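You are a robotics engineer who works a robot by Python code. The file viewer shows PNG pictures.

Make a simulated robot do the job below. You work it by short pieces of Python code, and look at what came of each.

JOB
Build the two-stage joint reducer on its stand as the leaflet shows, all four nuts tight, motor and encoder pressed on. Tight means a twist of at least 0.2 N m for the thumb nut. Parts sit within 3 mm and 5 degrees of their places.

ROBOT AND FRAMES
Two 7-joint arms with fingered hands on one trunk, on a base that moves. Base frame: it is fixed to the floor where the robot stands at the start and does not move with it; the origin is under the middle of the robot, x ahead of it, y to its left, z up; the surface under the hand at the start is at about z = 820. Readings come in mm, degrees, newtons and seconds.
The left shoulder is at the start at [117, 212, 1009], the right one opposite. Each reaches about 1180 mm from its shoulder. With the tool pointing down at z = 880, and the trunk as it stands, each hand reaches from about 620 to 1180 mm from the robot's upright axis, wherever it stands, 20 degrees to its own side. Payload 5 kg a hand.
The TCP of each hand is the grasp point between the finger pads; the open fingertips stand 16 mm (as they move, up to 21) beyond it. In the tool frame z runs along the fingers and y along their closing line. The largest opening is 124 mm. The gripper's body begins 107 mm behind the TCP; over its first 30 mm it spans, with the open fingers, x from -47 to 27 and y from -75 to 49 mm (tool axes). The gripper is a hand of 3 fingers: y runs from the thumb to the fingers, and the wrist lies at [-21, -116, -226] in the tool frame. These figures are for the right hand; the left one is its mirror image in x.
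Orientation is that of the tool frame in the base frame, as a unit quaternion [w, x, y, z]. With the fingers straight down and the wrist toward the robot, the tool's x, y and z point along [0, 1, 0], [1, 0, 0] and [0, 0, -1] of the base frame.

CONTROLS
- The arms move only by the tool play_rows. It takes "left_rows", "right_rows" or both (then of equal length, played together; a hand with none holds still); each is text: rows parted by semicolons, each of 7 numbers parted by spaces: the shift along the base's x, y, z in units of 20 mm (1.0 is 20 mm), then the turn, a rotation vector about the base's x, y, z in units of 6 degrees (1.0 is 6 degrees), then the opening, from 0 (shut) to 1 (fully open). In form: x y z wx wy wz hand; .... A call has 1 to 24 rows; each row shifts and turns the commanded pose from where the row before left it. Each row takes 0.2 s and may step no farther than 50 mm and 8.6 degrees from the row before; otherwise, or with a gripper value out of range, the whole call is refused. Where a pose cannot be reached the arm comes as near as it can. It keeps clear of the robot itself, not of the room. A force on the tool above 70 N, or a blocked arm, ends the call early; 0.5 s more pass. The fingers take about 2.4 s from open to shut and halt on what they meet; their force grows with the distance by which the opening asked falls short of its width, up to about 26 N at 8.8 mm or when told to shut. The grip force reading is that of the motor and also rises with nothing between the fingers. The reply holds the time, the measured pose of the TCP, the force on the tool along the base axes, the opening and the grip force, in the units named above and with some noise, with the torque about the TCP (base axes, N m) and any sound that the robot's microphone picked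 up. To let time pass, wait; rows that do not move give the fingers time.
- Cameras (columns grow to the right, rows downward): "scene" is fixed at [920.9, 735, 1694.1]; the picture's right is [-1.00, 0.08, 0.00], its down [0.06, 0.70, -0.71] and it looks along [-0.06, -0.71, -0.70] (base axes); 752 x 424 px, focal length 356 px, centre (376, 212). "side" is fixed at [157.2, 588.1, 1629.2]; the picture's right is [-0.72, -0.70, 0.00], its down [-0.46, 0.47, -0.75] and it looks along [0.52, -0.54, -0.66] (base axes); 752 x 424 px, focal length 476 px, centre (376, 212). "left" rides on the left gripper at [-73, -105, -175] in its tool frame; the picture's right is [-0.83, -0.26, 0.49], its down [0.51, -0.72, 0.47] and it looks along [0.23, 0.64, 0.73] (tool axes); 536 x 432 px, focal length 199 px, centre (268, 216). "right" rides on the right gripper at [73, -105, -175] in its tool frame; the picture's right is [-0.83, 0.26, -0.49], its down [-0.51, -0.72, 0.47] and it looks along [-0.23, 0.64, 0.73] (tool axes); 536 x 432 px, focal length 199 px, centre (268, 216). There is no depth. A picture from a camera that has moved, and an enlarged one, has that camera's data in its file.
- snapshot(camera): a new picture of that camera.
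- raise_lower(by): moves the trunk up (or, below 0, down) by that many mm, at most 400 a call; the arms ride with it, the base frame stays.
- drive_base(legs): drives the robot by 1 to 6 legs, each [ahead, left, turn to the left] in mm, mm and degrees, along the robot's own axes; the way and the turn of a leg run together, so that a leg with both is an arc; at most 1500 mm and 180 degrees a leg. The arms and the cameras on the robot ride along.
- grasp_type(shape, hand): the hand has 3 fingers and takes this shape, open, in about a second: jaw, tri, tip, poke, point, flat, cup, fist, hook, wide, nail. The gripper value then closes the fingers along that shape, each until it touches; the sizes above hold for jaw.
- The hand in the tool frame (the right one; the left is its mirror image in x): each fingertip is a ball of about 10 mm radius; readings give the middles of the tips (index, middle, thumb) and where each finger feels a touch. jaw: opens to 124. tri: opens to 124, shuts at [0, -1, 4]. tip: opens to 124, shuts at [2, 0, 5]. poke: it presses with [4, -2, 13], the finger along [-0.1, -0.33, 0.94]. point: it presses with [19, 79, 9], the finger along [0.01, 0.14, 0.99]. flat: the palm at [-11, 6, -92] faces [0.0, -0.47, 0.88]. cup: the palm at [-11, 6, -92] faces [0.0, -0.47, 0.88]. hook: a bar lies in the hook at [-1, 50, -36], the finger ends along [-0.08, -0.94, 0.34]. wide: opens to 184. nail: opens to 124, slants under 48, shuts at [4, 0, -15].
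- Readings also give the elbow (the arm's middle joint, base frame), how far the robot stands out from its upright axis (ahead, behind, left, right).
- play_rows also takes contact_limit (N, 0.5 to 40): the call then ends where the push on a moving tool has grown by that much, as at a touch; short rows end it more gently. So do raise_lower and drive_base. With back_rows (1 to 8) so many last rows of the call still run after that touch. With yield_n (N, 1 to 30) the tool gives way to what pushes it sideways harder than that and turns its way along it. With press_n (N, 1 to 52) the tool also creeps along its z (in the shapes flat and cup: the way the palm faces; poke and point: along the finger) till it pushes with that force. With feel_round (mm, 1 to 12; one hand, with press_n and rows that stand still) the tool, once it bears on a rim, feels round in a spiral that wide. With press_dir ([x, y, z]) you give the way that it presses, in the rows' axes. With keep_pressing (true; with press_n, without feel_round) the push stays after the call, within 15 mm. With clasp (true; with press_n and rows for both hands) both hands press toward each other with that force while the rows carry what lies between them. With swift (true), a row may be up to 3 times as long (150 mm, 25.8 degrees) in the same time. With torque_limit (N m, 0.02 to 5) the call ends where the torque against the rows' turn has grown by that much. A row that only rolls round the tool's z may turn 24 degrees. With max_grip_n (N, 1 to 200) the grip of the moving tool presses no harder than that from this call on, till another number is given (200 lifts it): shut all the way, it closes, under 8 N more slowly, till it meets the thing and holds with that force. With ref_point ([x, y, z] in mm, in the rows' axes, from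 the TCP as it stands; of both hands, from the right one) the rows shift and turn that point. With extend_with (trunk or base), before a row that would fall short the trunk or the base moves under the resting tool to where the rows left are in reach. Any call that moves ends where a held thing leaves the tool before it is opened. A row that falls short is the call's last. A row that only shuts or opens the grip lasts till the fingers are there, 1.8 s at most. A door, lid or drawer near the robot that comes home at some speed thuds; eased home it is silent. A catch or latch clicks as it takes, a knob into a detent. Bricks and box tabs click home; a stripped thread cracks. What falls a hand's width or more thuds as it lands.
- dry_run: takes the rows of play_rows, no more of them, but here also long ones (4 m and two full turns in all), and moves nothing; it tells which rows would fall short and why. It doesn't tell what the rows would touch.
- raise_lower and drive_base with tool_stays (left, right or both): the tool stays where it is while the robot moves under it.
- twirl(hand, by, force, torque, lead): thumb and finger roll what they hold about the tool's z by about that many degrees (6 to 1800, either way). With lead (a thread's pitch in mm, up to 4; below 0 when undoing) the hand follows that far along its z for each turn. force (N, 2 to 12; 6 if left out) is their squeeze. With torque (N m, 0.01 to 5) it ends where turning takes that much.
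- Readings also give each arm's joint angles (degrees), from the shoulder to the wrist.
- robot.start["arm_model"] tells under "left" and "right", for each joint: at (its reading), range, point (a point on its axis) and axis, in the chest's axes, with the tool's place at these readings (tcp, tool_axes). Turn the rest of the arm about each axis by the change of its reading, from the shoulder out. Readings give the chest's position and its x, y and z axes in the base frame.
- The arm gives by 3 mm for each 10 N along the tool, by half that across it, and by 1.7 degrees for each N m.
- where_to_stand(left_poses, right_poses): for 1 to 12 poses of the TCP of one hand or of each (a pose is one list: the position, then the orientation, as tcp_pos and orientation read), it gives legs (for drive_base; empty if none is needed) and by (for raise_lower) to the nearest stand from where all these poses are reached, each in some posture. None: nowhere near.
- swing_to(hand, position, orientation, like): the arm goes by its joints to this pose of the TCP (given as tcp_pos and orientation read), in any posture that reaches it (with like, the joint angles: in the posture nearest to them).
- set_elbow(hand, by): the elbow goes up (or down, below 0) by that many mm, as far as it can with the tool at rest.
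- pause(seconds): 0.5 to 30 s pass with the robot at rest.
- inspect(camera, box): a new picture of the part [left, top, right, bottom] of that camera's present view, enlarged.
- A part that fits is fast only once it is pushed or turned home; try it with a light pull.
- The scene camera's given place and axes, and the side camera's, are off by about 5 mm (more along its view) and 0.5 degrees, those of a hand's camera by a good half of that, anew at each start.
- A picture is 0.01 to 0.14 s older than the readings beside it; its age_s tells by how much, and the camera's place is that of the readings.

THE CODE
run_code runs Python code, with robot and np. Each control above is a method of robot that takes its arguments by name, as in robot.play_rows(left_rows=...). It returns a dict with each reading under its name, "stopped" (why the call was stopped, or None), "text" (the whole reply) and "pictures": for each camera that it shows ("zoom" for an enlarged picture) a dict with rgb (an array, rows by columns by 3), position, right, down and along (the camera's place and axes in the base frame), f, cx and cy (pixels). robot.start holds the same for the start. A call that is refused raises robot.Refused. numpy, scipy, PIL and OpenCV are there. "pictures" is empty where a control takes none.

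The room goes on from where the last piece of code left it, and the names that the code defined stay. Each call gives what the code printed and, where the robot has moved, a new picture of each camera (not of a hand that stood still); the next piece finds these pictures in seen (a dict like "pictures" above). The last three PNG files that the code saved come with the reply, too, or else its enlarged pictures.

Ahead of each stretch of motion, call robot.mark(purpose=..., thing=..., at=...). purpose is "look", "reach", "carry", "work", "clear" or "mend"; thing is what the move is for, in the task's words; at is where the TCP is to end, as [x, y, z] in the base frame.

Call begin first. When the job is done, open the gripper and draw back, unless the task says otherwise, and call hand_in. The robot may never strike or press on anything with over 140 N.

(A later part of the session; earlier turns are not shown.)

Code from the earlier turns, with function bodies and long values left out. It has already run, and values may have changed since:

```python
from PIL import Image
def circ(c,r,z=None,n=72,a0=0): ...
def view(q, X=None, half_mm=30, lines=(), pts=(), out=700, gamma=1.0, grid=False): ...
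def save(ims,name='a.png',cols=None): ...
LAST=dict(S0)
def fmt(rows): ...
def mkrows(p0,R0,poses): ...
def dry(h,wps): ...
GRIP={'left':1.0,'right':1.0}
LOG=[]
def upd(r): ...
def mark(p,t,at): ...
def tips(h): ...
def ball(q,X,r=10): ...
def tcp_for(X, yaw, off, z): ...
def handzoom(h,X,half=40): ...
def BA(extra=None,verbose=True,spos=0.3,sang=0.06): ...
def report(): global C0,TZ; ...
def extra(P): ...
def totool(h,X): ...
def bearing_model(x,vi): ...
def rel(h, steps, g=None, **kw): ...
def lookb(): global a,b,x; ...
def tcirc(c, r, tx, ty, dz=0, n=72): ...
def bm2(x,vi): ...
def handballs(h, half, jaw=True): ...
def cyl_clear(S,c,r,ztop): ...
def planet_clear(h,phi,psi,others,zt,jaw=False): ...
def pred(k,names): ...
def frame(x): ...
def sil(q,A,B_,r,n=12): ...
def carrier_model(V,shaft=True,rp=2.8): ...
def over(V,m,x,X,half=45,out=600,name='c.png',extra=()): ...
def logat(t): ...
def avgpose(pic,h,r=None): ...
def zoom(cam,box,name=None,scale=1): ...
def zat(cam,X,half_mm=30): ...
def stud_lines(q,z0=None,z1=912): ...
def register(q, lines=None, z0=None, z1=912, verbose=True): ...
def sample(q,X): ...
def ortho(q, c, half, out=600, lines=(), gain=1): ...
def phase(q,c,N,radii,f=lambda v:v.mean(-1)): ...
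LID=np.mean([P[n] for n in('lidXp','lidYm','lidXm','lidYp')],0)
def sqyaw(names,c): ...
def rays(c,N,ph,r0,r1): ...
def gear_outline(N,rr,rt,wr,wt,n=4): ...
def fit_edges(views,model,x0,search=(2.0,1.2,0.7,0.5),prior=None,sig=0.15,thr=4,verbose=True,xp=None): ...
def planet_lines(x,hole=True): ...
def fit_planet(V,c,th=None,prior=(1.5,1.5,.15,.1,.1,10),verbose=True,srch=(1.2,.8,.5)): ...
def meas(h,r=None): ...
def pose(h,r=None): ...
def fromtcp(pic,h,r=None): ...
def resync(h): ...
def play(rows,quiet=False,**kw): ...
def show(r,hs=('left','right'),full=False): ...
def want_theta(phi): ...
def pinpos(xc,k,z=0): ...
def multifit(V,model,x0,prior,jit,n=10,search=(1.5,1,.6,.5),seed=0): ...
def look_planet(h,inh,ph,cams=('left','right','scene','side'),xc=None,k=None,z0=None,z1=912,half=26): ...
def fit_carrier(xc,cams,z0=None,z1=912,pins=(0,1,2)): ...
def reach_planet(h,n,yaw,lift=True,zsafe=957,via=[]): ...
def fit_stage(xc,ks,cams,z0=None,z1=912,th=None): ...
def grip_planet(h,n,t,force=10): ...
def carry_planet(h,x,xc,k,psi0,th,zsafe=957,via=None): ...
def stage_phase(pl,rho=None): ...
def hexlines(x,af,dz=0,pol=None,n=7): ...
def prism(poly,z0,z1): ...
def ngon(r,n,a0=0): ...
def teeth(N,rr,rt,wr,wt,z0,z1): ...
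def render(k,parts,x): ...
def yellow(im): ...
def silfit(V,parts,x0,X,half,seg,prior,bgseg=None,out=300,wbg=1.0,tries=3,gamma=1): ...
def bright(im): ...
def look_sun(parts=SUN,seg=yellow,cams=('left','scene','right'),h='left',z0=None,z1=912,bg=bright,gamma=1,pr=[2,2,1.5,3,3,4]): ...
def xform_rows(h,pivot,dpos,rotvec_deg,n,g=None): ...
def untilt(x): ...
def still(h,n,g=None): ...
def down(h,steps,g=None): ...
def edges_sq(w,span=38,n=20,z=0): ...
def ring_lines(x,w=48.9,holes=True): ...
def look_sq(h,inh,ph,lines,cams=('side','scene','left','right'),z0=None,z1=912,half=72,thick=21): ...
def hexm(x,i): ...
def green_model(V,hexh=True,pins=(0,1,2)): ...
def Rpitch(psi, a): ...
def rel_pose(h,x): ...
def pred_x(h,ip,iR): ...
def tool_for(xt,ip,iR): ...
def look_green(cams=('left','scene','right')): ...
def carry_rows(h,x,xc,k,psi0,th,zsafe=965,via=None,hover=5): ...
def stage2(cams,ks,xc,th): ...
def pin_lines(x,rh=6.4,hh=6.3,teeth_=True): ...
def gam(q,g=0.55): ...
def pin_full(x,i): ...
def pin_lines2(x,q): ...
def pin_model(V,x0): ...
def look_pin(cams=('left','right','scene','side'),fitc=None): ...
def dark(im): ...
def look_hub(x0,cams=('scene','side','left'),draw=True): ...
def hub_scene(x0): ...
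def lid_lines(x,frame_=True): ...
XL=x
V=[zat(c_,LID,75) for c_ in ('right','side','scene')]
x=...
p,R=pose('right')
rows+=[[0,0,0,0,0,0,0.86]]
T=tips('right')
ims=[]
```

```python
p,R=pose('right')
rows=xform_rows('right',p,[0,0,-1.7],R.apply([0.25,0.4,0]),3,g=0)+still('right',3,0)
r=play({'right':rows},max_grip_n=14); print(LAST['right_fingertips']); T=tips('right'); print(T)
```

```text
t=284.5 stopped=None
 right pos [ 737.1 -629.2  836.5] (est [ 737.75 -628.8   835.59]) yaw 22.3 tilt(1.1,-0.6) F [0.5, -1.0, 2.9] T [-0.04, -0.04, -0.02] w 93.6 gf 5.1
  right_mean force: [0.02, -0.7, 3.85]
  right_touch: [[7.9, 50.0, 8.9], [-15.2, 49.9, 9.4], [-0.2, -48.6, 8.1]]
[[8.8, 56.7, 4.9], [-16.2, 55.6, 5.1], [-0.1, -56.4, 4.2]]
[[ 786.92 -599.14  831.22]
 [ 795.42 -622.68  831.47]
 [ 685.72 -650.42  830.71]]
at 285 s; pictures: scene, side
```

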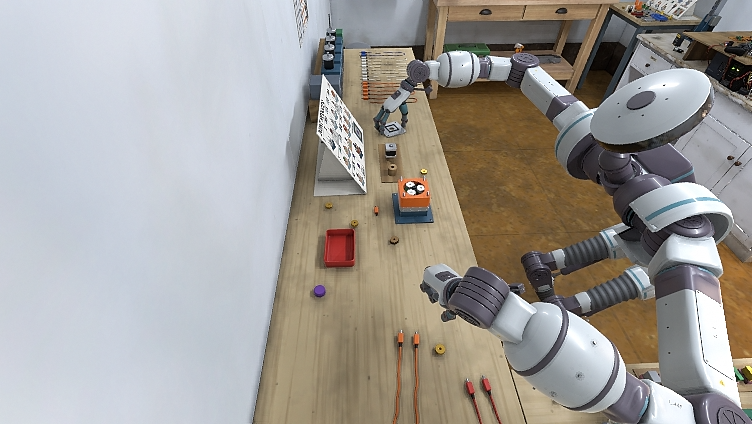

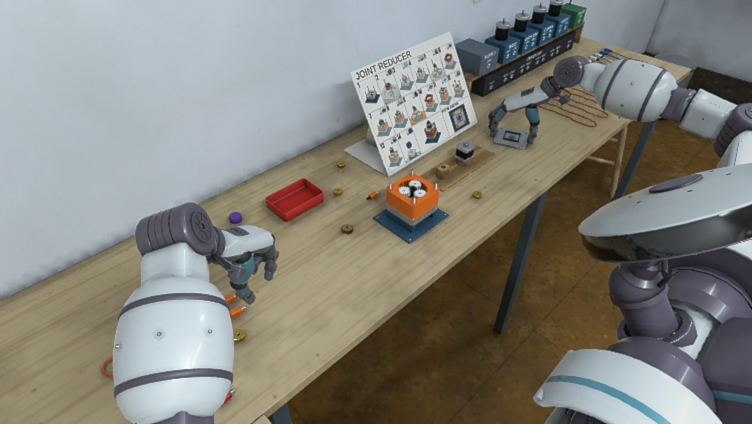

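```python
last={}
for l in LOG:
    for h in('left','right'):
        if h+'_touch' in l and l[h+'_finger_force']>1:
            key=(str(l[h+'_fingertips']),)
            if last.get(h)==key: continue
            last[h]=key
            print(round(l['time_s'],1),h[0],l[h+'_shape'],'z',l[h+'_tcp_pos'][2],'w',l[h+'_grip_width'],'gf',l[h+'_finger_force'],'Fz',(l.get(h+'_mean force') or l[h+'_ft_force'])[2],'touch',[None if t_ is None else t_[1:] for t_ in l[h+'_touch']],'tips',[t_[1:] for t_ in l[h+'_fingertips']])
```

```text
9.0 l jaw z 836.9 w 25.7 gf 14.0 Fz 0.19 touch [[15.5, 5.8], [14.9, 4.6], [-14.7, 4.0]] tips [[21.3, 5.8], [21.4, 3.3], [-21.8, 3.0]]
13.6 l jaw z 890.4 w 25.4 gf 13.8 Fz -1.8 touch [[15.3, 5.4], [15.1, 3.3], [-14.3, 4.5]] tips [[21.2, 5.0], [21.4, 3.3], [-21.8, 3.0]]
16.1 l jaw z 880.8 w 25.7 gf 14.2 Fz 1.5 touch [[14.5, 5.2], [15.0, 3.7], [-14.0, 4.5]] tips [[21.0, 5.0], [20.6, 4.3], [-22.3, 3.0]]
17.9 l jaw z 880.2 w 23.7 gf 13.8 Fz 2.87 touch [[15.2, 4.7], [15.4, 4.4], [-16.8, 8.1]] tips [[21.0, 5.0], [20.6, 4.3], [-22.3, 3.6]]
26.8 r jaw z 865.4 w 56.1 gf 13.5 Fz 0.31 touch [[30.3, 4.8], [32.3, 5.0], [-30.0, 3.9]] tips [[37.4, 4.7], [38.8, 5.3], [-37.5, 3.9]]
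28.7 r jaw z 918.9 w 54.5 gf 14.6 Fz -2.8 touch [[29.2, 4.1], [32.1, 4.7], [-29.6, 4.1]] tips [[37.2, 5.1], [38.8, 5.3], [-37.5, 3.9]]
31.9 r jaw z 920.9 w 54.4 gf 14.4 Fz -0.9 touch [[29.7, 4.7], [31.5, 5.2], [-31.2, 4.4]] tips [[36.2, 5.2], [37.8, 4.9], [-39.5, 4.0]]
57.4 l tip z 836.5 w 21.2 gf 9.7 Fz 0.45 touch [[12.3, 6.3], None, [-13.9, 6.2]] tips [[19.2, 4.9], [-4.2, -64.8], [-23.0, 3.5]]
60.4 l tip z 909.8 w 21.5 gf 9.7 Fz -0.3 touch [[11.6, 6.3], None, [-13.6, 6.3]] tips [[18.7, 5.2], [-2.6, -70.7], [-22.1, 3.8]]
63.1 l tip z 898.5 w 21.5 gf 10.2 Fz 1.7 touch [[12.2, 5.9], None, [-13.8, 7.3]] tips [[17.9, 4.7], [-2.6, -70.7], [-22.1, 3.8]]
70.2 l tip z 836.6 w 24.7 gf 10.2 Fz 1.77 touch [[13.0, 5.2], None, [-14.2, 5.4]] tips [[19.9, 5.3], [-3.7, -68.9], [-21.8, 3.0]]
74.1 l tip z 908.3 w 22.5 gf 10.2 Fz 0.5 touch [[11.9, 5.3], None, [-13.1, 7.0]] tips [[19.2, 4.8], [-2.9, -71.7], [-20.0, 3.5]]
84.5 l tip z 836.4 w 28.8 gf 9.9 Fz 0.2 touch [[13.1, 4.7], None, [-13.1, 5.2]] tips [[20.6, 3.4], [-2.9, -70.2], [-21.4, 3.0]]
88.7 l tip z 914.4 w 27.7 gf 9.7 Fz 0.14 touch [[14.5, 5.2], None, [-12.1, 5.8]] tips [[20.6, 3.4], [-2.9, -70.9], [-19.5, 2.9]]
98.6 l tip z 846.7 w 6.3 gf 9.4 Fz 0.35 touch [[3.8, 6.0], None, [-9.2, 5.2]] tips [[11.7, 4.8], [-4.1, -65.4], [-16.3, 3.0]]
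101.6 l tip z 922.4 w 6.3 gf 10.1 Fz -0.09 touch [[3.8, 5.9], None, [-9.4, 6.3]] tips [[11.7, 4.8], [-2.8, -70.4], [-16.3, 3.0]]
110.0 r jaw z 836.9 w 97.4 gf 17.8 Fz 0.13 touch [[49.7, 6.3], [50.6, 5.0], [-48.1, 5.0]] tips [[56.8, 5.6], [57.0, 5.3], [-55.9, 4.5]]
115.8 r jaw z 955.5 w 97.4 gf 17.8 Fz -1.7 touch [[49.5, 6.2], [50.2, 4.7], [-48.1, 3.2]] tips [[57.5, 6.3], [56.5, 5.7], [-55.6, 4.2]]
120.6 r jaw z 949.5 w 97.3 gf 18.0 Fz -0.8 touch [[50.2, 6.4], [49.4, 4.9], [-47.6, 4.7]] tips [[57.5, 6.3], [56.5, 5.7], [-55.7, 3.6]]
128.3 r jaw z 889.4 w 96.7 gf 18.2 Fz 6.8 touch [[49.5, 5.7], [49.9, 5.0], [-48.0, 3.7]] tips [[57.5, 6.3], [58.7, 5.4], [-55.0, 3.4]]
145.2 l jaw z 835.9 w 55.2 gf 5.5 Fz 2.38 touch [[32.2, 10.6], [30.7, 9.7], [-31.2, 8.9]] tips [[37.1, 4.8], [38.0, 5.8], [-38.0, 3.4]]
166.4 l jaw z 838.9 w 50.3 gf 5.8 Fz 3.89 touch [[30.4, 8.9], [28.0, 9.3], [-26.7, 4.9]] tips [[35.0, 5.3], [34.3, 5.0], [-36.3, 3.0]]
167.5 l jaw z 848.0 w 48.0 gf 5.8 Fz -1.1 touch [[31.9, 14.4], [31.4, 15.9], [-26.7, 6.6]] tips [[30.5, 3.4], [34.3, 5.0], [-32.6, 2.0]]
185.8 l tip z 836.4 w 25.1 gf 9.7 Fz 2.26 touch [[12.5, 4.8], None, [-12.2, 4.9]] tips [[19.7, 4.2], [-2.8, -71.0], [-21.3, 3.5]]
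185.8 r jaw z 835.8 w 18.2 gf 6.8 Fz 1.4 touch [[10.9, 5.3], [12.6, 4.8], [-12.2, 4.8]] tips [[16.7, 4.0], [19.3, 4.4], [-20.4, 2.7]]
190.2 l tip z 966.4 w 20.1 gf 9.1 Fz 0.14 touch [[12.7, 6.9], None, [-12.4, 7.3]] tips [[19.4, 4.6], [-2.8, -71.0], [-21.6, 3.8]]
190.2 r jaw z 935.2 w 17.6 gf 7.2 Fz -0.48 touch [[9.4, 5.3], [10.9, 5.3], [-13.0, 6.0]] tips [[16.7, 4.0], [18.1, 4.9], [-19.9, 3.4]]
192.4 l tip z 966.5 w 20.1 gf 9.7 Fz -0.2 touch [[12.7, 7.3], None, [-13.0, 7.2]] tips [[19.4, 4.6], [-2.8, -71.0], [-20.6, 3.8]]
192.4 r jaw z 917.8 w 16.7 gf 9.6 Fz 2.4 touch [[11.0, 6.2], [14.1, 4.7], [-13.1, 5.3]] tips [[14.9, 3.7], [17.0, 4.5], [-20.8, 3.7]]
194.4 l tip z 966.4 w 21.1 gf 9.9 Fz -0.6 touch [[13.5, 6.9], None, [-13.2, 6.9]] tips [[19.4, 4.6], [-2.8, -71.0], [-21.1, 3.0]]
211.7 l tip z 836.6 w 24.1 gf 10.3 Fz 1.32 touch [[12.7, 6.3], None, [-13.2, 5.4]] tips [[19.8, 3.6], [-3.7, -69.1], [-19.7, 3.3]]
215.7 l tip z 933.3 w 24.3 gf 9.9 Fz 0.11 touch [[13.0, 5.9], None, [-12.8, 7.3]] tips [[19.8, 3.6], [-2.3, -69.7], [-19.7, 3.3]]
217.7 l tip z 918.7 w 23.4 gf 10.1 Fz 0.2 touch [[13.0, 6.3], None, [-12.8, 6.6]] tips [[19.8, 3.6], [-1.4, -71.2], [-19.9, 3.0]]
224.7 l tip z 843.8 w 6.8 gf 7.8 Fz 0.17 touch [[4.3, 5.8], None, [-7.3, 5.7]] tips [[12.0, 5.7], [-4.8, -61.9], [-16.1, 3.5]]
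230.6 l tip z 835.2 w 22.3 gf 9.4 Fz 0.9 touch [[10.2, 4.9], None, [-8.1, 4.3]] tips [[15.7, 3.9], [-5.0, -66.5], [-16.9, 1.9]]
231.7 l tip z 845.5 w 19.4 gf 9.7 Fz 0.2 touch [[8.9, 5.4], None, [-7.8, 4.9]] tips [[15.7, 3.9], [-3.1, -71.3], [-15.4, 1.9]]
254.0 r jaw z 837.4 w 110.0 gf 12.0 Fz 1.05 touch [[47.8, -3.9], None, [-51.2, -2.0]] tips [[57.5, 8.3], [61.2, 4.8], [-60.5, 4.5]]
257.8 r jaw z 838.7 w 94.7 gf 17.9 Fz 0.13 touch [[50.8, 4.7], [49.9, 5.2], [-47.5, 3.8]] tips [[56.8, 5.3], [57.4, 6.1], [-54.7, 4.1]]
262.7 r jaw z 954.6 w 94.2 gf 18.2 Fz -0.5 touch [[50.6, 5.0], [49.8, 5.3], [-48.1, 4.5]] tips [[55.7, 4.7], [57.4, 6.1], [-54.7, 4.1]]
269.6 r jaw z 911.6 w 94.1 gf 17.7 Fz 1.6 touch [[49.9, 4.8], [50.3, 5.3], [-47.8, 3.8]] tips [[56.9, 4.9], [57.7, 4.6], [-54.7, 4.1]]
278.2 r jaw z 836.3 w 100.7 gf 5.3 Fz 3.2 touch [None, [48.4, 8.6], [-67.6, 13.7]] tips [[58.6, 6.7], [57.4, 5.1], [-59.0, 3.7]]
279.3 r jaw z 836.2 w 100.7 gf 5.1 Fz 1.25 touch [None, [49.7, 9.5], [-57.6, 11.2]] tips [[57.8, 6.1], [56.5, 4.4], [-58.4, 4.6]]
280.6 r jaw z 839.7 w 99.4 gf 4.4 Fz 0.47 touch [None, None, [-47.9, 9.8]] tips [[57.8, 6.1], [55.2, 4.2], [-56.2, 5.0]]
283.2 r jaw z 836.8 w 94.5 gf 5.0 Fz 0.65 touch [[50.2, 10.3], [49.8, 10.7], [-47.6, 7.5]] tips [[56.9, 6.1], [55.6, 5.1], [-56.9, 3.1]]
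284.5 r jaw z 836.5 w 93.6 gf 5.1 Fz 3.85 touch [[50.0, 8.9], [49.9, 9.4], [-48.6, 8.1]] tips [[56.7, 4.9], [55.6, 5.1], [-56.4, 4.2]]
at 285 s; pictures: none, as the robot has not moved
```

```python
p,R=pose('right'); mark('mend','lid',p+[0,0,14])
r=play({'right':[[0,0,0.5/20,0,0,0,0.86]]+xform_rows('right',p,R.apply([-4,0,0])*[1,1,0]+[0,0,14],R.apply([0,1.0,0]),2,g=0.93)},quiet=True)
r=upd(robot.grasp_type(shape='tip',hand='right')); GRIP['right']=1.0; show(r,['right']); print(LAST['right_fingertips'])
V=[zat(c_,LID,75) for c_ in ('right','side','scene')]
x=multifit(V,lambda x,i:lid_lines(x),XL,(3,3,.2,.3,.3,2),np.array([1,1,0,0,0,.5]),n=4,search=(2.5,1.5,1,.6,.5))
x1=multifit(V[:1],lambda x,i:lid_lines(x),x,(3,3,.1,.1,.1,2),np.array([1,1,0,0,0,.5]),n=4,search=(2.5,1.5,1,.6,.5))
print('seen',totool('right',x[:3]),totool('right',x1[:3])); over(V,lambda x,i:lid_lines(x),x,LID,80); XL=x
```

```text
t=287.7 stopped=None
 right pos [ 741.2 -632.4  849.6] (est [ 740.02 -632.47  849.95]) yaw 22.3 tilt(0.7,0.2) F [-0.8, 0.7, 0.4] T [0.0, -0.01, 0.01] w 110.9 gf 0.0
[[-0.3, 70.7, 3.1], [-12.9, -3.3, -50.3], [0.2, -71.2, 2.2]]
fit [ 738.76 -631.02  827.77   -0.24    0.05   22.32] inliers 368
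fit [ 739.89 -631.69  827.69   -0.06    0.08   22.16] inliers 110
seen [ 1.84 -0.89 22.17] [ 0.79 -0.1  22.26]
at 289 s; pictures: scene, right, side, c.png
```

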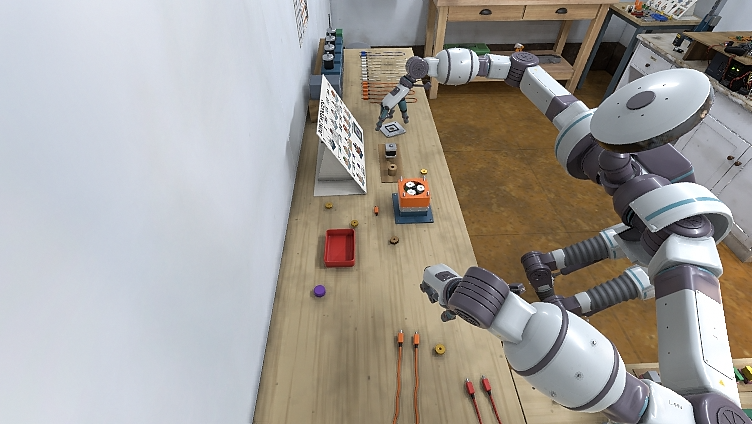

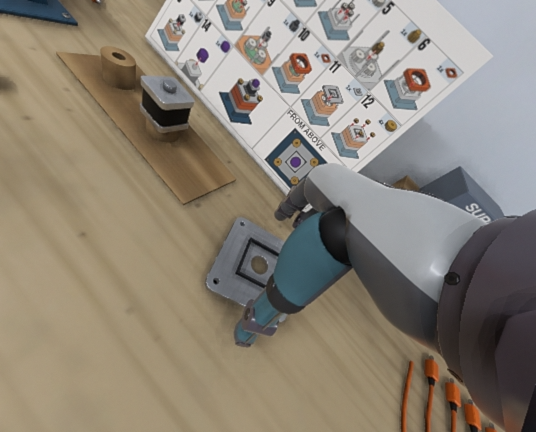

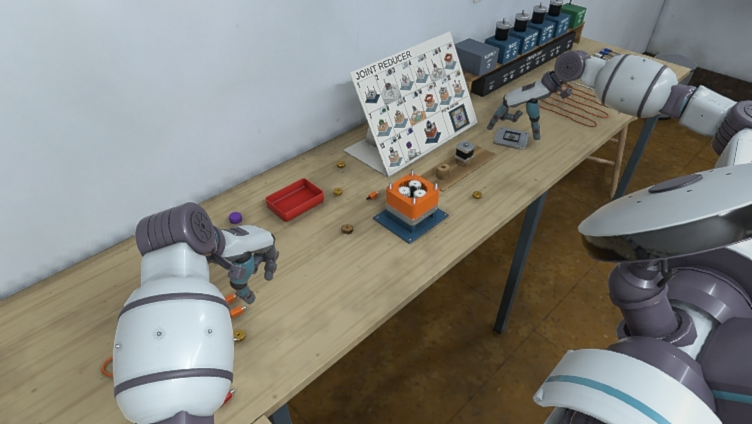

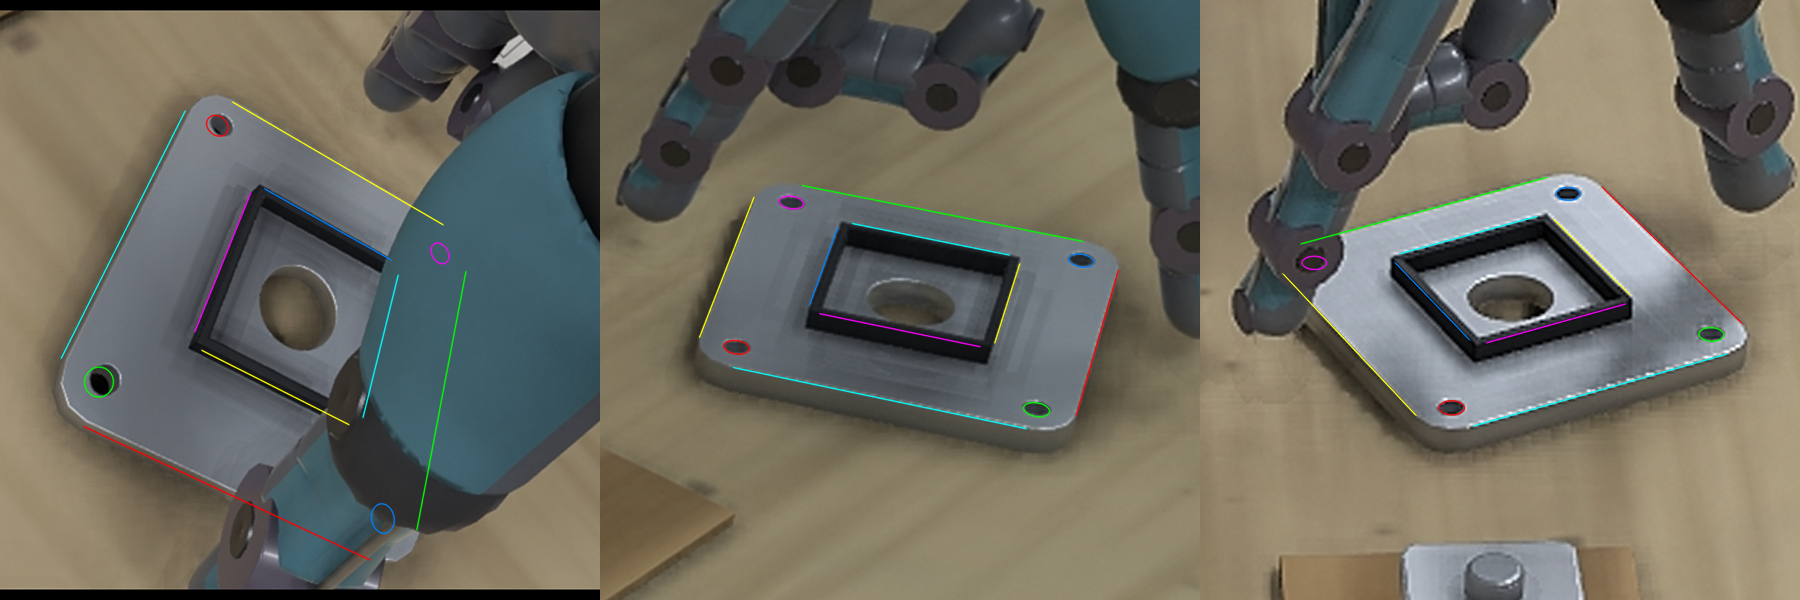

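```python
p,R=pose('right'); d=R.apply([1.2,-0.5,0])*[1,1,0]
rows=[[d[0]*.6/20,d[1]*.6/20,-4/20,0,0,0,0.92],[d[0]*.4/20,d[1]*.4/20,-4/20,0,0,0,0.86]]+down('right',[3,1.5,1,0.8,0.7,0.6,0.6,0.6],g=0.86)
r=play({'right':rows},contact_limit=1.5); print(LAST['right_fingertips']); T=tips('right'); print(T)
ims=[]
for X in (T[0],T[2]):
    for c_ in ('side','scene'):
        k=zat(c_,X,35); ims.append(view(k,X-[0,0,2],30,[circ([t_[0],t_[1],820],5) for t_ in T[[0,2]]],out=500,gamma=.7)[0])
save(ims,'c.png',2)
```

```text
t=292.3 stopped=stopped in row 6 (right hand): the force on the tool changed by as much as was asked; the commanded pose now lies on the row's line, as far along as the tool got
 right pos [ 737.7 -631.9  835.8] (est [ 737.7 -631.9  835.8]) yaw 22.3 tilt(0.5,0.2) F [-0.1, -0.4, 0.0] T [-0.01, 0.02, -0.02] w 107.9 gf 14.2
  right_touch: [[0.4, 47.9, 8.6], None, [-0.7, -50.4, 8.6]]
  stopped in row 6 (right hand): the force on the tool changed by as much as was asked; the commanded pose now lies on the row's line, as far along as the tool got
[[-0.7, 54.7, 7.0], [-12.7, -4.2, -61.5], [-0.2, -57.9, 4.5]]
[[ 788.63 -611.74  829.35]
 [ 738.06 -645.45  897.26]
 [ 684.26 -654.07  830.72]]
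at 292 s; pictures: scene, right, side, c.png
```

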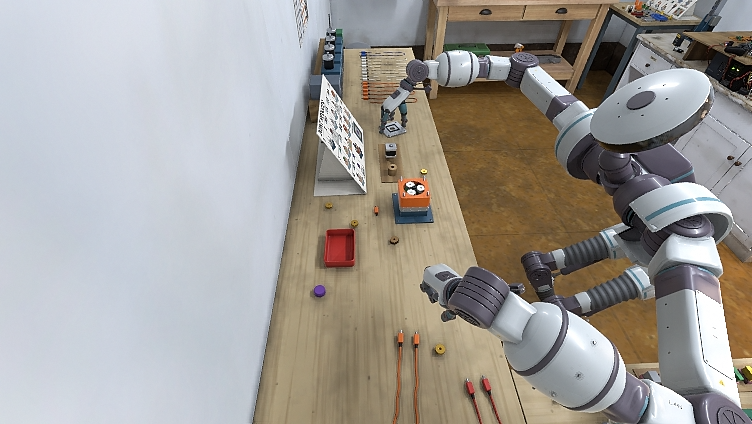

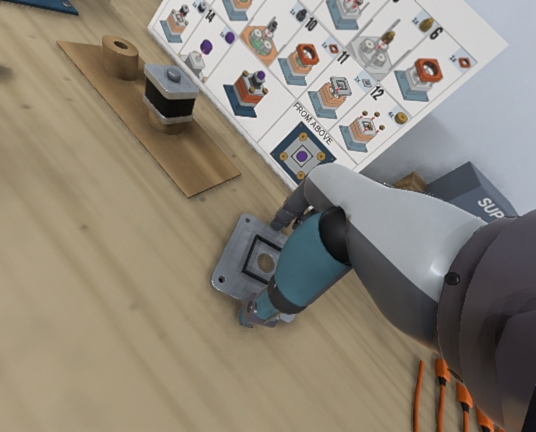

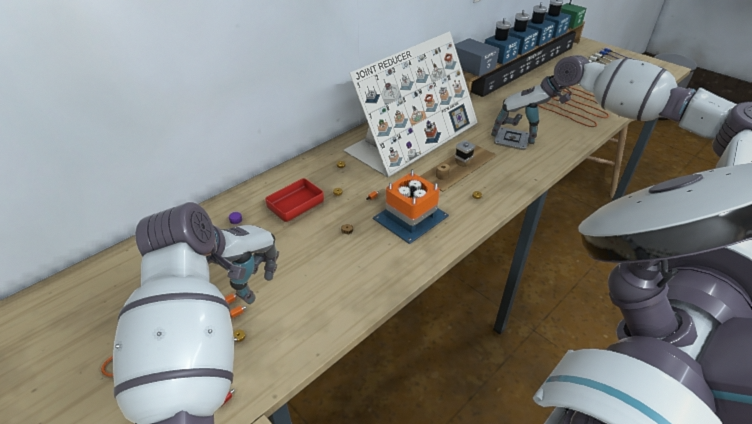

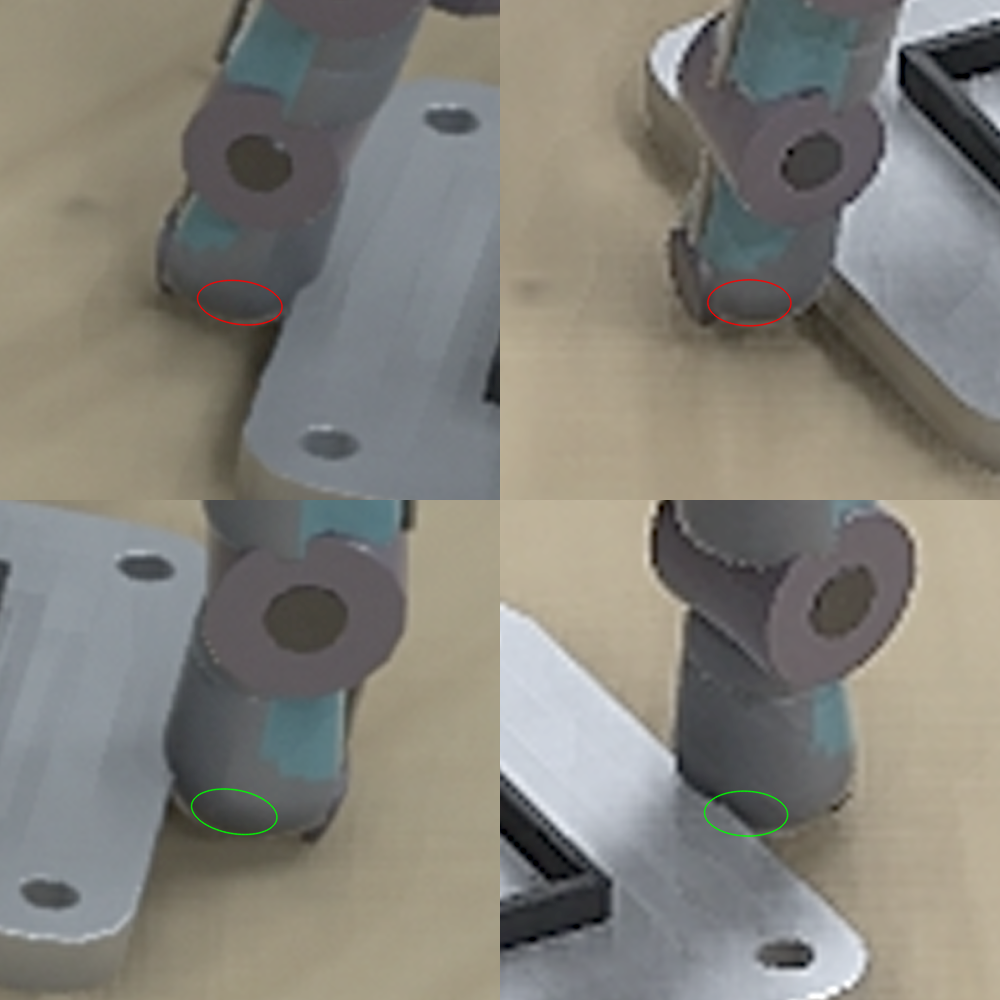

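```python
r=rel('right',[(0,0,0,0,0),(0,0,1,0,0),(0,0,1.5,0,0),(0,0,1.7,0,0),(0,0,1.8,0,0),(0,0,0,0,0),(0,0,0,0,0)],max_grip_n=14); print(LAST['right_fingertips']); T=tips('right'); print(T)
V=[zat(c_,LID,75) for c_ in ('right','side','scene')]
x=multifit(V,lambda x,i:lid_lines(x),XL+[0,0,4,0,0,0],(3,3,3,3,3,3),np.array([1,1,2,1.5,1.5,1]),n=10,search=(2.5,1.5,1,.6,.5))
print('seen',totool('right',x[:3])); over(V,lambda x,i:lid_lines(x),x,LID,80)
```

```text
t=294.2 stopped=stopped in row 7 (right hand): the held thing left the tool; the commanded pose is now the measured one
 right pos [ 737.6 -632.5  843.8] (est [ 737.6 -632.5  843.8]) yaw 22.3 tilt(0.4,0.2) F [-0.5, -0.1, 1.9] T [-0.04, 0.02, -0.05] w 96.7 gf 13.8
  right_mean force: [-0.1, -0.31, 2.63]
  right_touch: [[1.6, 45.2, 15.6], None, [-5.4, -50.7, 16.3]]
  stopped in row 7 (right hand): the held thing left the tool; the commanded pose is now the measured one
[[0.5, 45.6, 6.9], [-12.8, -2.6, -68.7], [-0.1, -48.3, 4.6]]
[[ 779.63 -614.69  837.23]
 [ 739.6  -645.52  912.48]
 [ 692.99 -650.93  838.85]]
fit [ 736.   -631.46  828.82    2.41    0.01   20.4 ] inliers 179
seen [ 1.57 -1.19 14.97]
at 294 s; pictures: scene, right, side, c.png
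```

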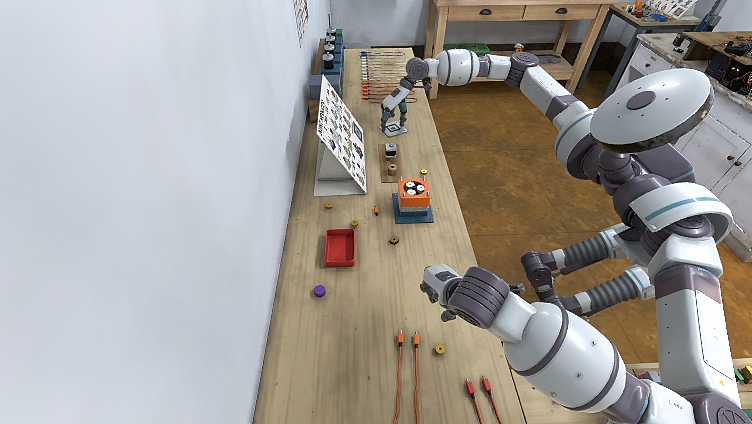

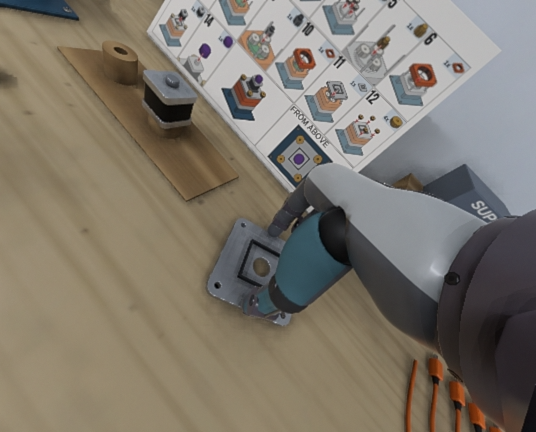

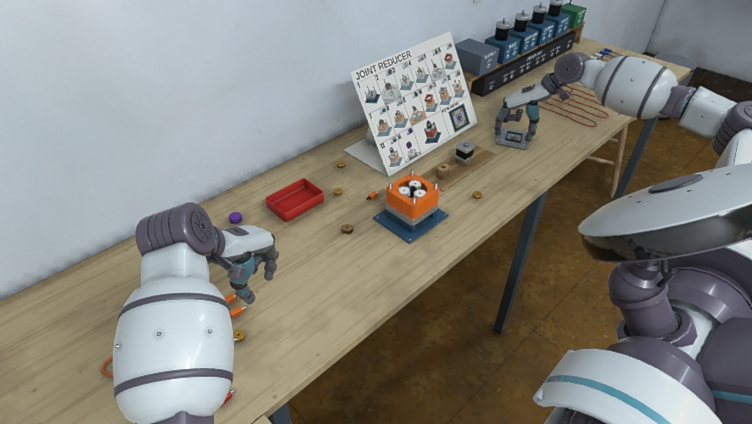

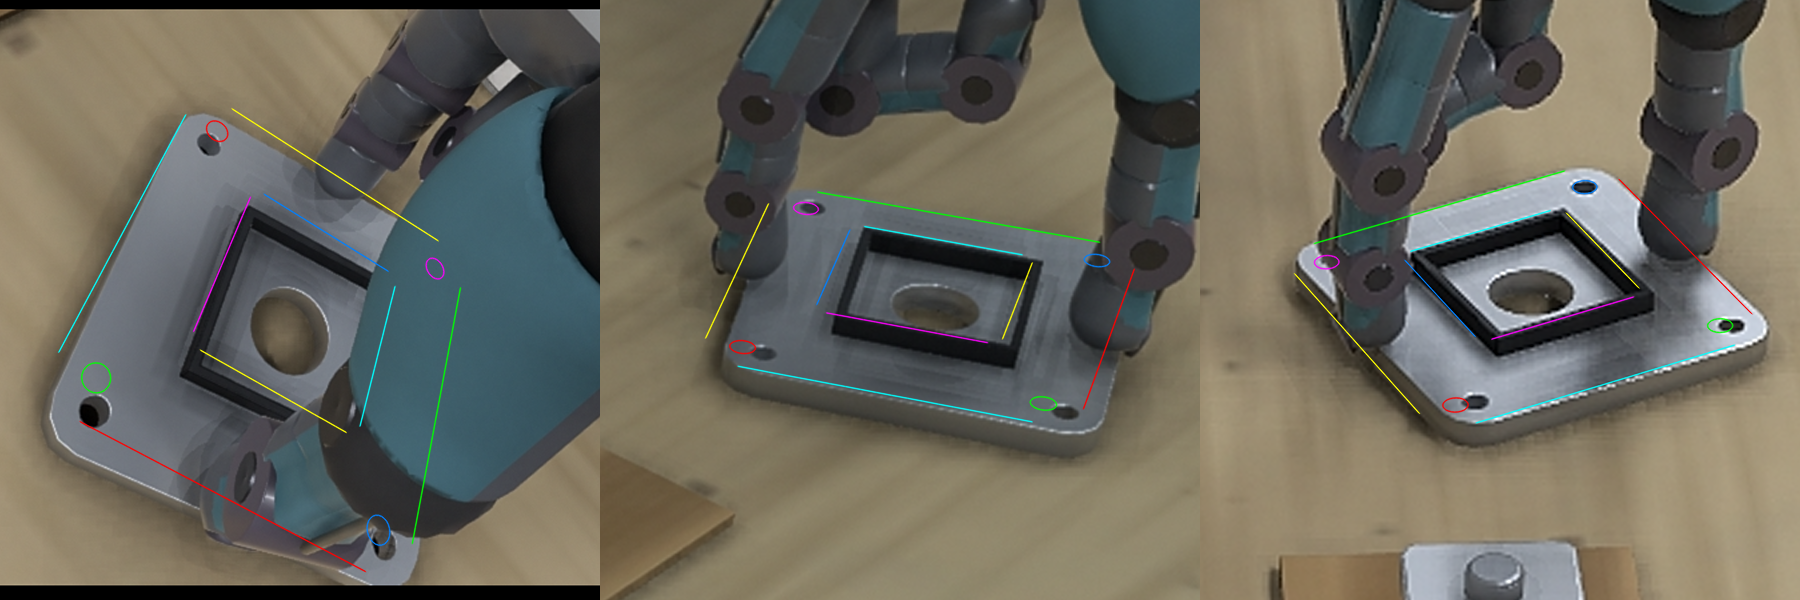

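```python
V=[zat(c_,LID,75) for c_ in ('right','side','scene')]
best=None
for x0 in ([733,-634,827.7,0,0,22],[732,-633,827.7,0,0,21],[734,-634,827.7,0,0,23]):
    x=multifit(V,lambda x,i:lid_lines(x),x0,(3,3,.2,.3,.3,3),np.array([1,1,0,0,0,.7]),n=3,search=(2.5,1.5,1,.6,.5))
    if best is None or fit_edges.inl>best[0]: best=(fit_edges.inl,x)
XL=best[1]; print(XL,totool('right',XL[:3])); over(V,lambda x,i:lid_lines(x),XL,LID,80); Image.open('c.png').save('a.png')
E=np.array([560,-630,820.])
VE=[zat(c_,E,110) for c_ in ('right','side','scene')]
ims=[ortho(k,E,100,600,[np.array([[xx,-730,820],[xx,-530,820]]) for xx in (530,540,550)]) for k in VE]
save(ims,'c.png',3)
```

```text
fit [ 733.18 -634.16  827.44   -0.11   -0.05   23.25] inliers 332
fit [ 733.18 -634.16  827.44   -0.11   -0.05   23.25] inliers 332
fit [ 733.18 -634.16  827.44   -0.11   -0.05   23.25] inliers 332
[ 733.18 -634.16  827.44   -0.11   -0.05   23.25] [ 0.15 -4.84 16.33]
at 294 s; pictures: a.png, c.png
```

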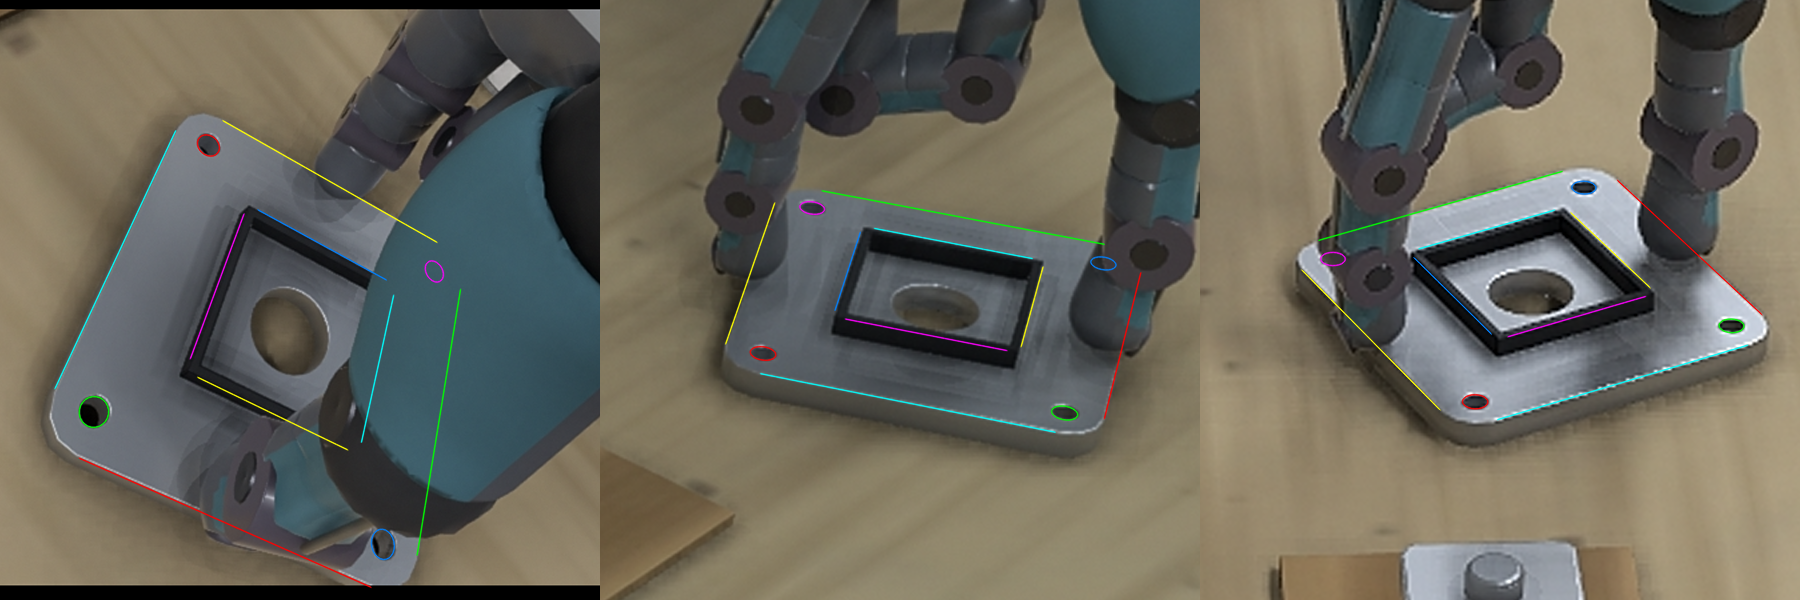

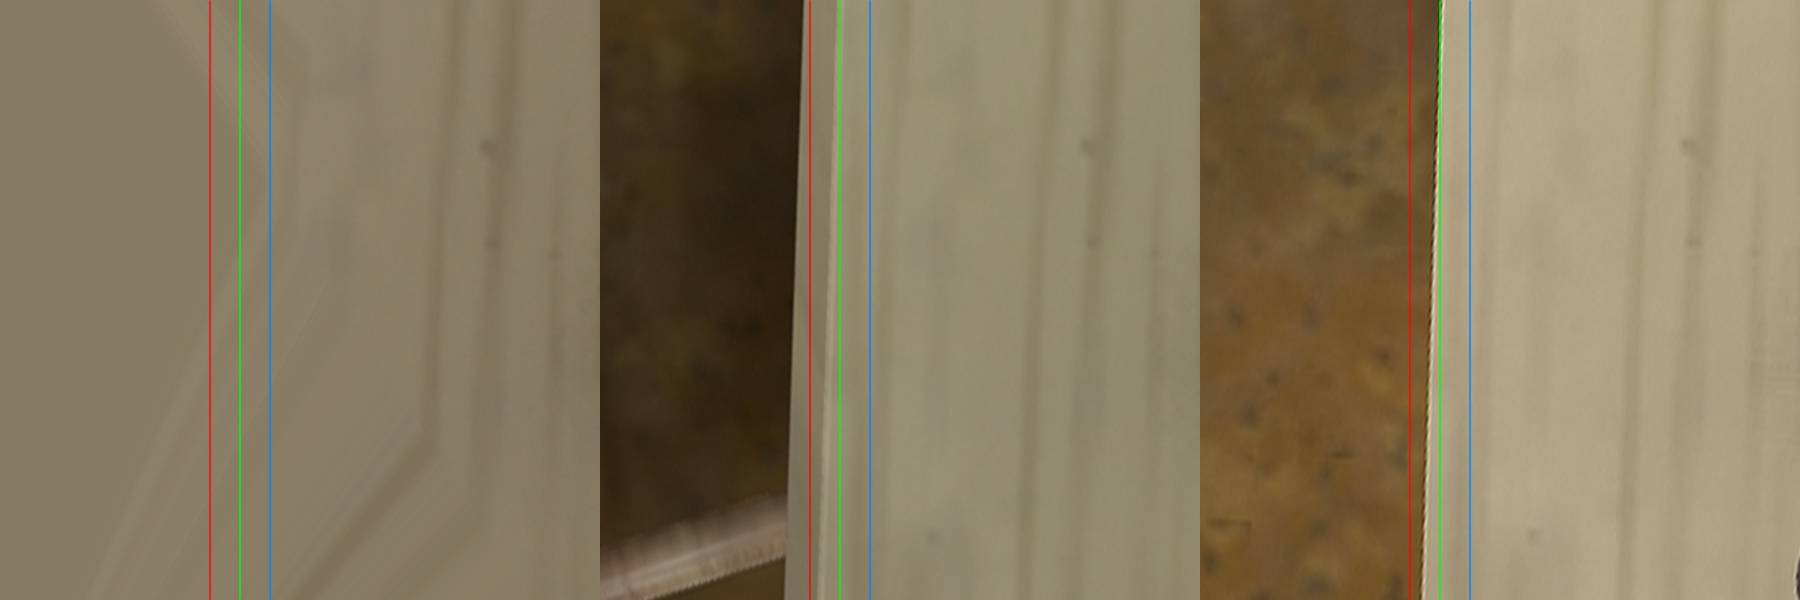

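```python
print(dry('right',[([733,-634,836],23),([579,-630,836],-2),([579,-630,870],-2),([680,-400,930],-2),([723,-130,960],-2),([723,-130,928],-2)]).split('\n')[0])
p,R=pose('right'); Rs=Rpitch(23.2,-1.2); tS=tcp_for(XL,23.2,(0.3,0),836.2)
mark('reach','lid',tS)
rows=[[0,0,0.8/20,0,0,0,0.80]]+mkrows(p+[0,0,0.8],R,[(np.r_[(p[:2]+tS[:2])/2,845.5],R,0.86),(np.r_[tS[:2],845.5],Rs,0.86),(np.r_[tS[:2],844.5],Rs,0.86),(np.r_[tS[:2],841.5],Rs,0.86),(np.r_[tS[:2],838.5],Rs,0.86),(np.r_[tS[:2],837.0],Rs,0.86)])
r=play({'right':rows},max_grip_n=6); print(LAST['right_fingertips']); T=tips('right'); print(T)
V=[zat(c_,XL[:3],75) for c_ in ('right','side','scene')]
x=multifit(V,lambda x,i:lid_lines(x),XL,(3,3,.2,.3,.3,3),np.array([1,1,0,0,0,.7]),n=4,search=(2.5,1.5,1,.6,.5))
print('seen',totool('right',x[:3])); over(V,lambda x,i:lid_lines(x),x,x[:3],80); XL=x
```

```text
every row is in reach
t=296.5 stopped=None
 right pos [ 733.2 -634.9  835. ] (est [ 733.26 -634.6   836.3 ]) yaw 23.4 tilt(1.0,0.5) F [-0.4, 0.3, 0.7] T [0.02, 0.0, -0.01] w 107.1 gf 0.0
[[-0.5, 62.7, 4.9], [-12.6, -3.9, -56.9], [-0.6, -64.8, 4.0]]
[[ 791.12 -610.21  832.7 ]
 [ 733.6  -648.22  893.1 ]
 [ 674.07 -660.74  830.96]]
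fit [ 736.08 -632.64  827.37   -0.08    0.09   23.53] inliers 339
seen [0.67 3.17 9.  ]
at 296 s; pictures: scene, right, side, c.png
```

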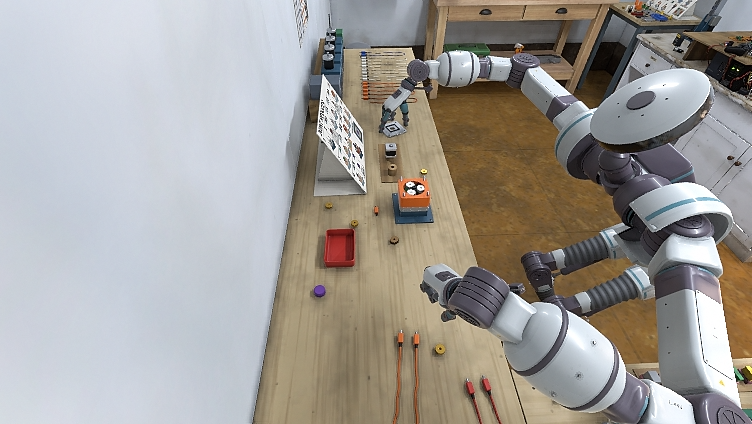

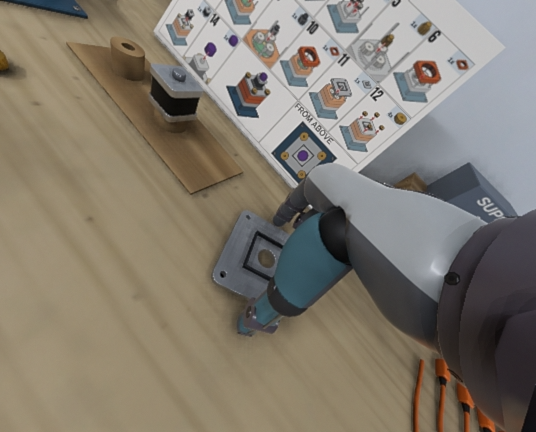

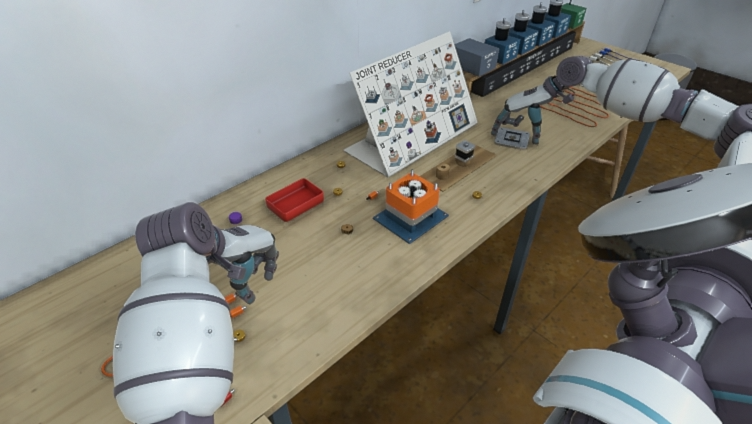

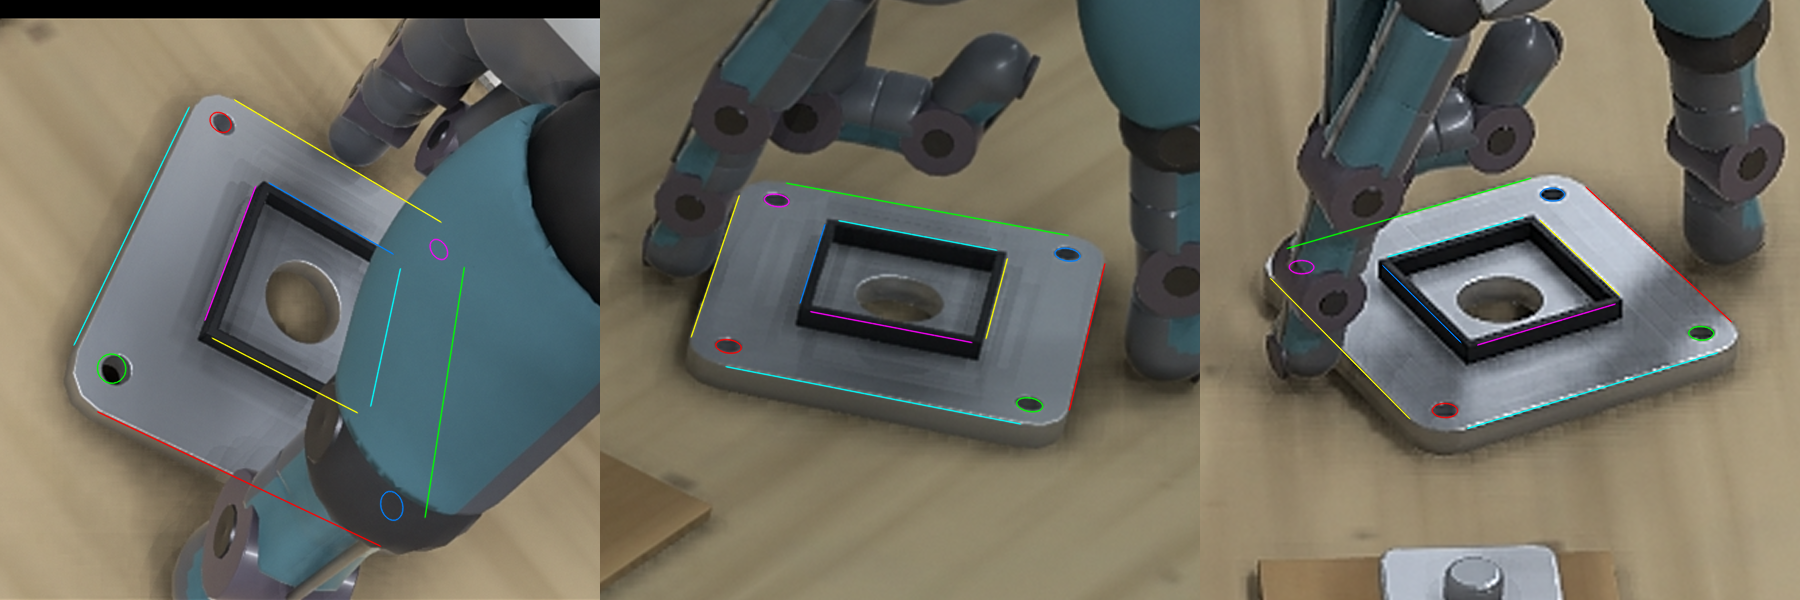

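```python
p,R=pose('right')
rows=xform_rows('right',p,R.apply([0.2,2.2,0])*[1,1,0]+[0,0,0.0],R.apply([0.5,0,0]),1,g=0.82)+still('right',2,0)
r=play({'right':rows},max_grip_n=6); print(LAST['right_fingertips'])
```

```text
t=298.0 stopped=None
 right pos [ 736.  -633.8  835.2] (est [ 735.48 -633.63  835.91]) yaw 23.4 tilt(1.0,0.1) F [1.0, -1.2, 0.7] T [0.04, -0.04, -0.03] w 93.8 gf 5.3
  right_mean force: [0.17, 0.27, 0.62]
  right_touch: [[0.5, 49.9, 8.9], None, [1.0, -51.1, 7.8]]
[[1.3, 55.1, 4.6], [-13.0, -3.6, -68.8], [0.6, -57.9, 3.5]]
at 298 s; pictures: scene, right, side
```

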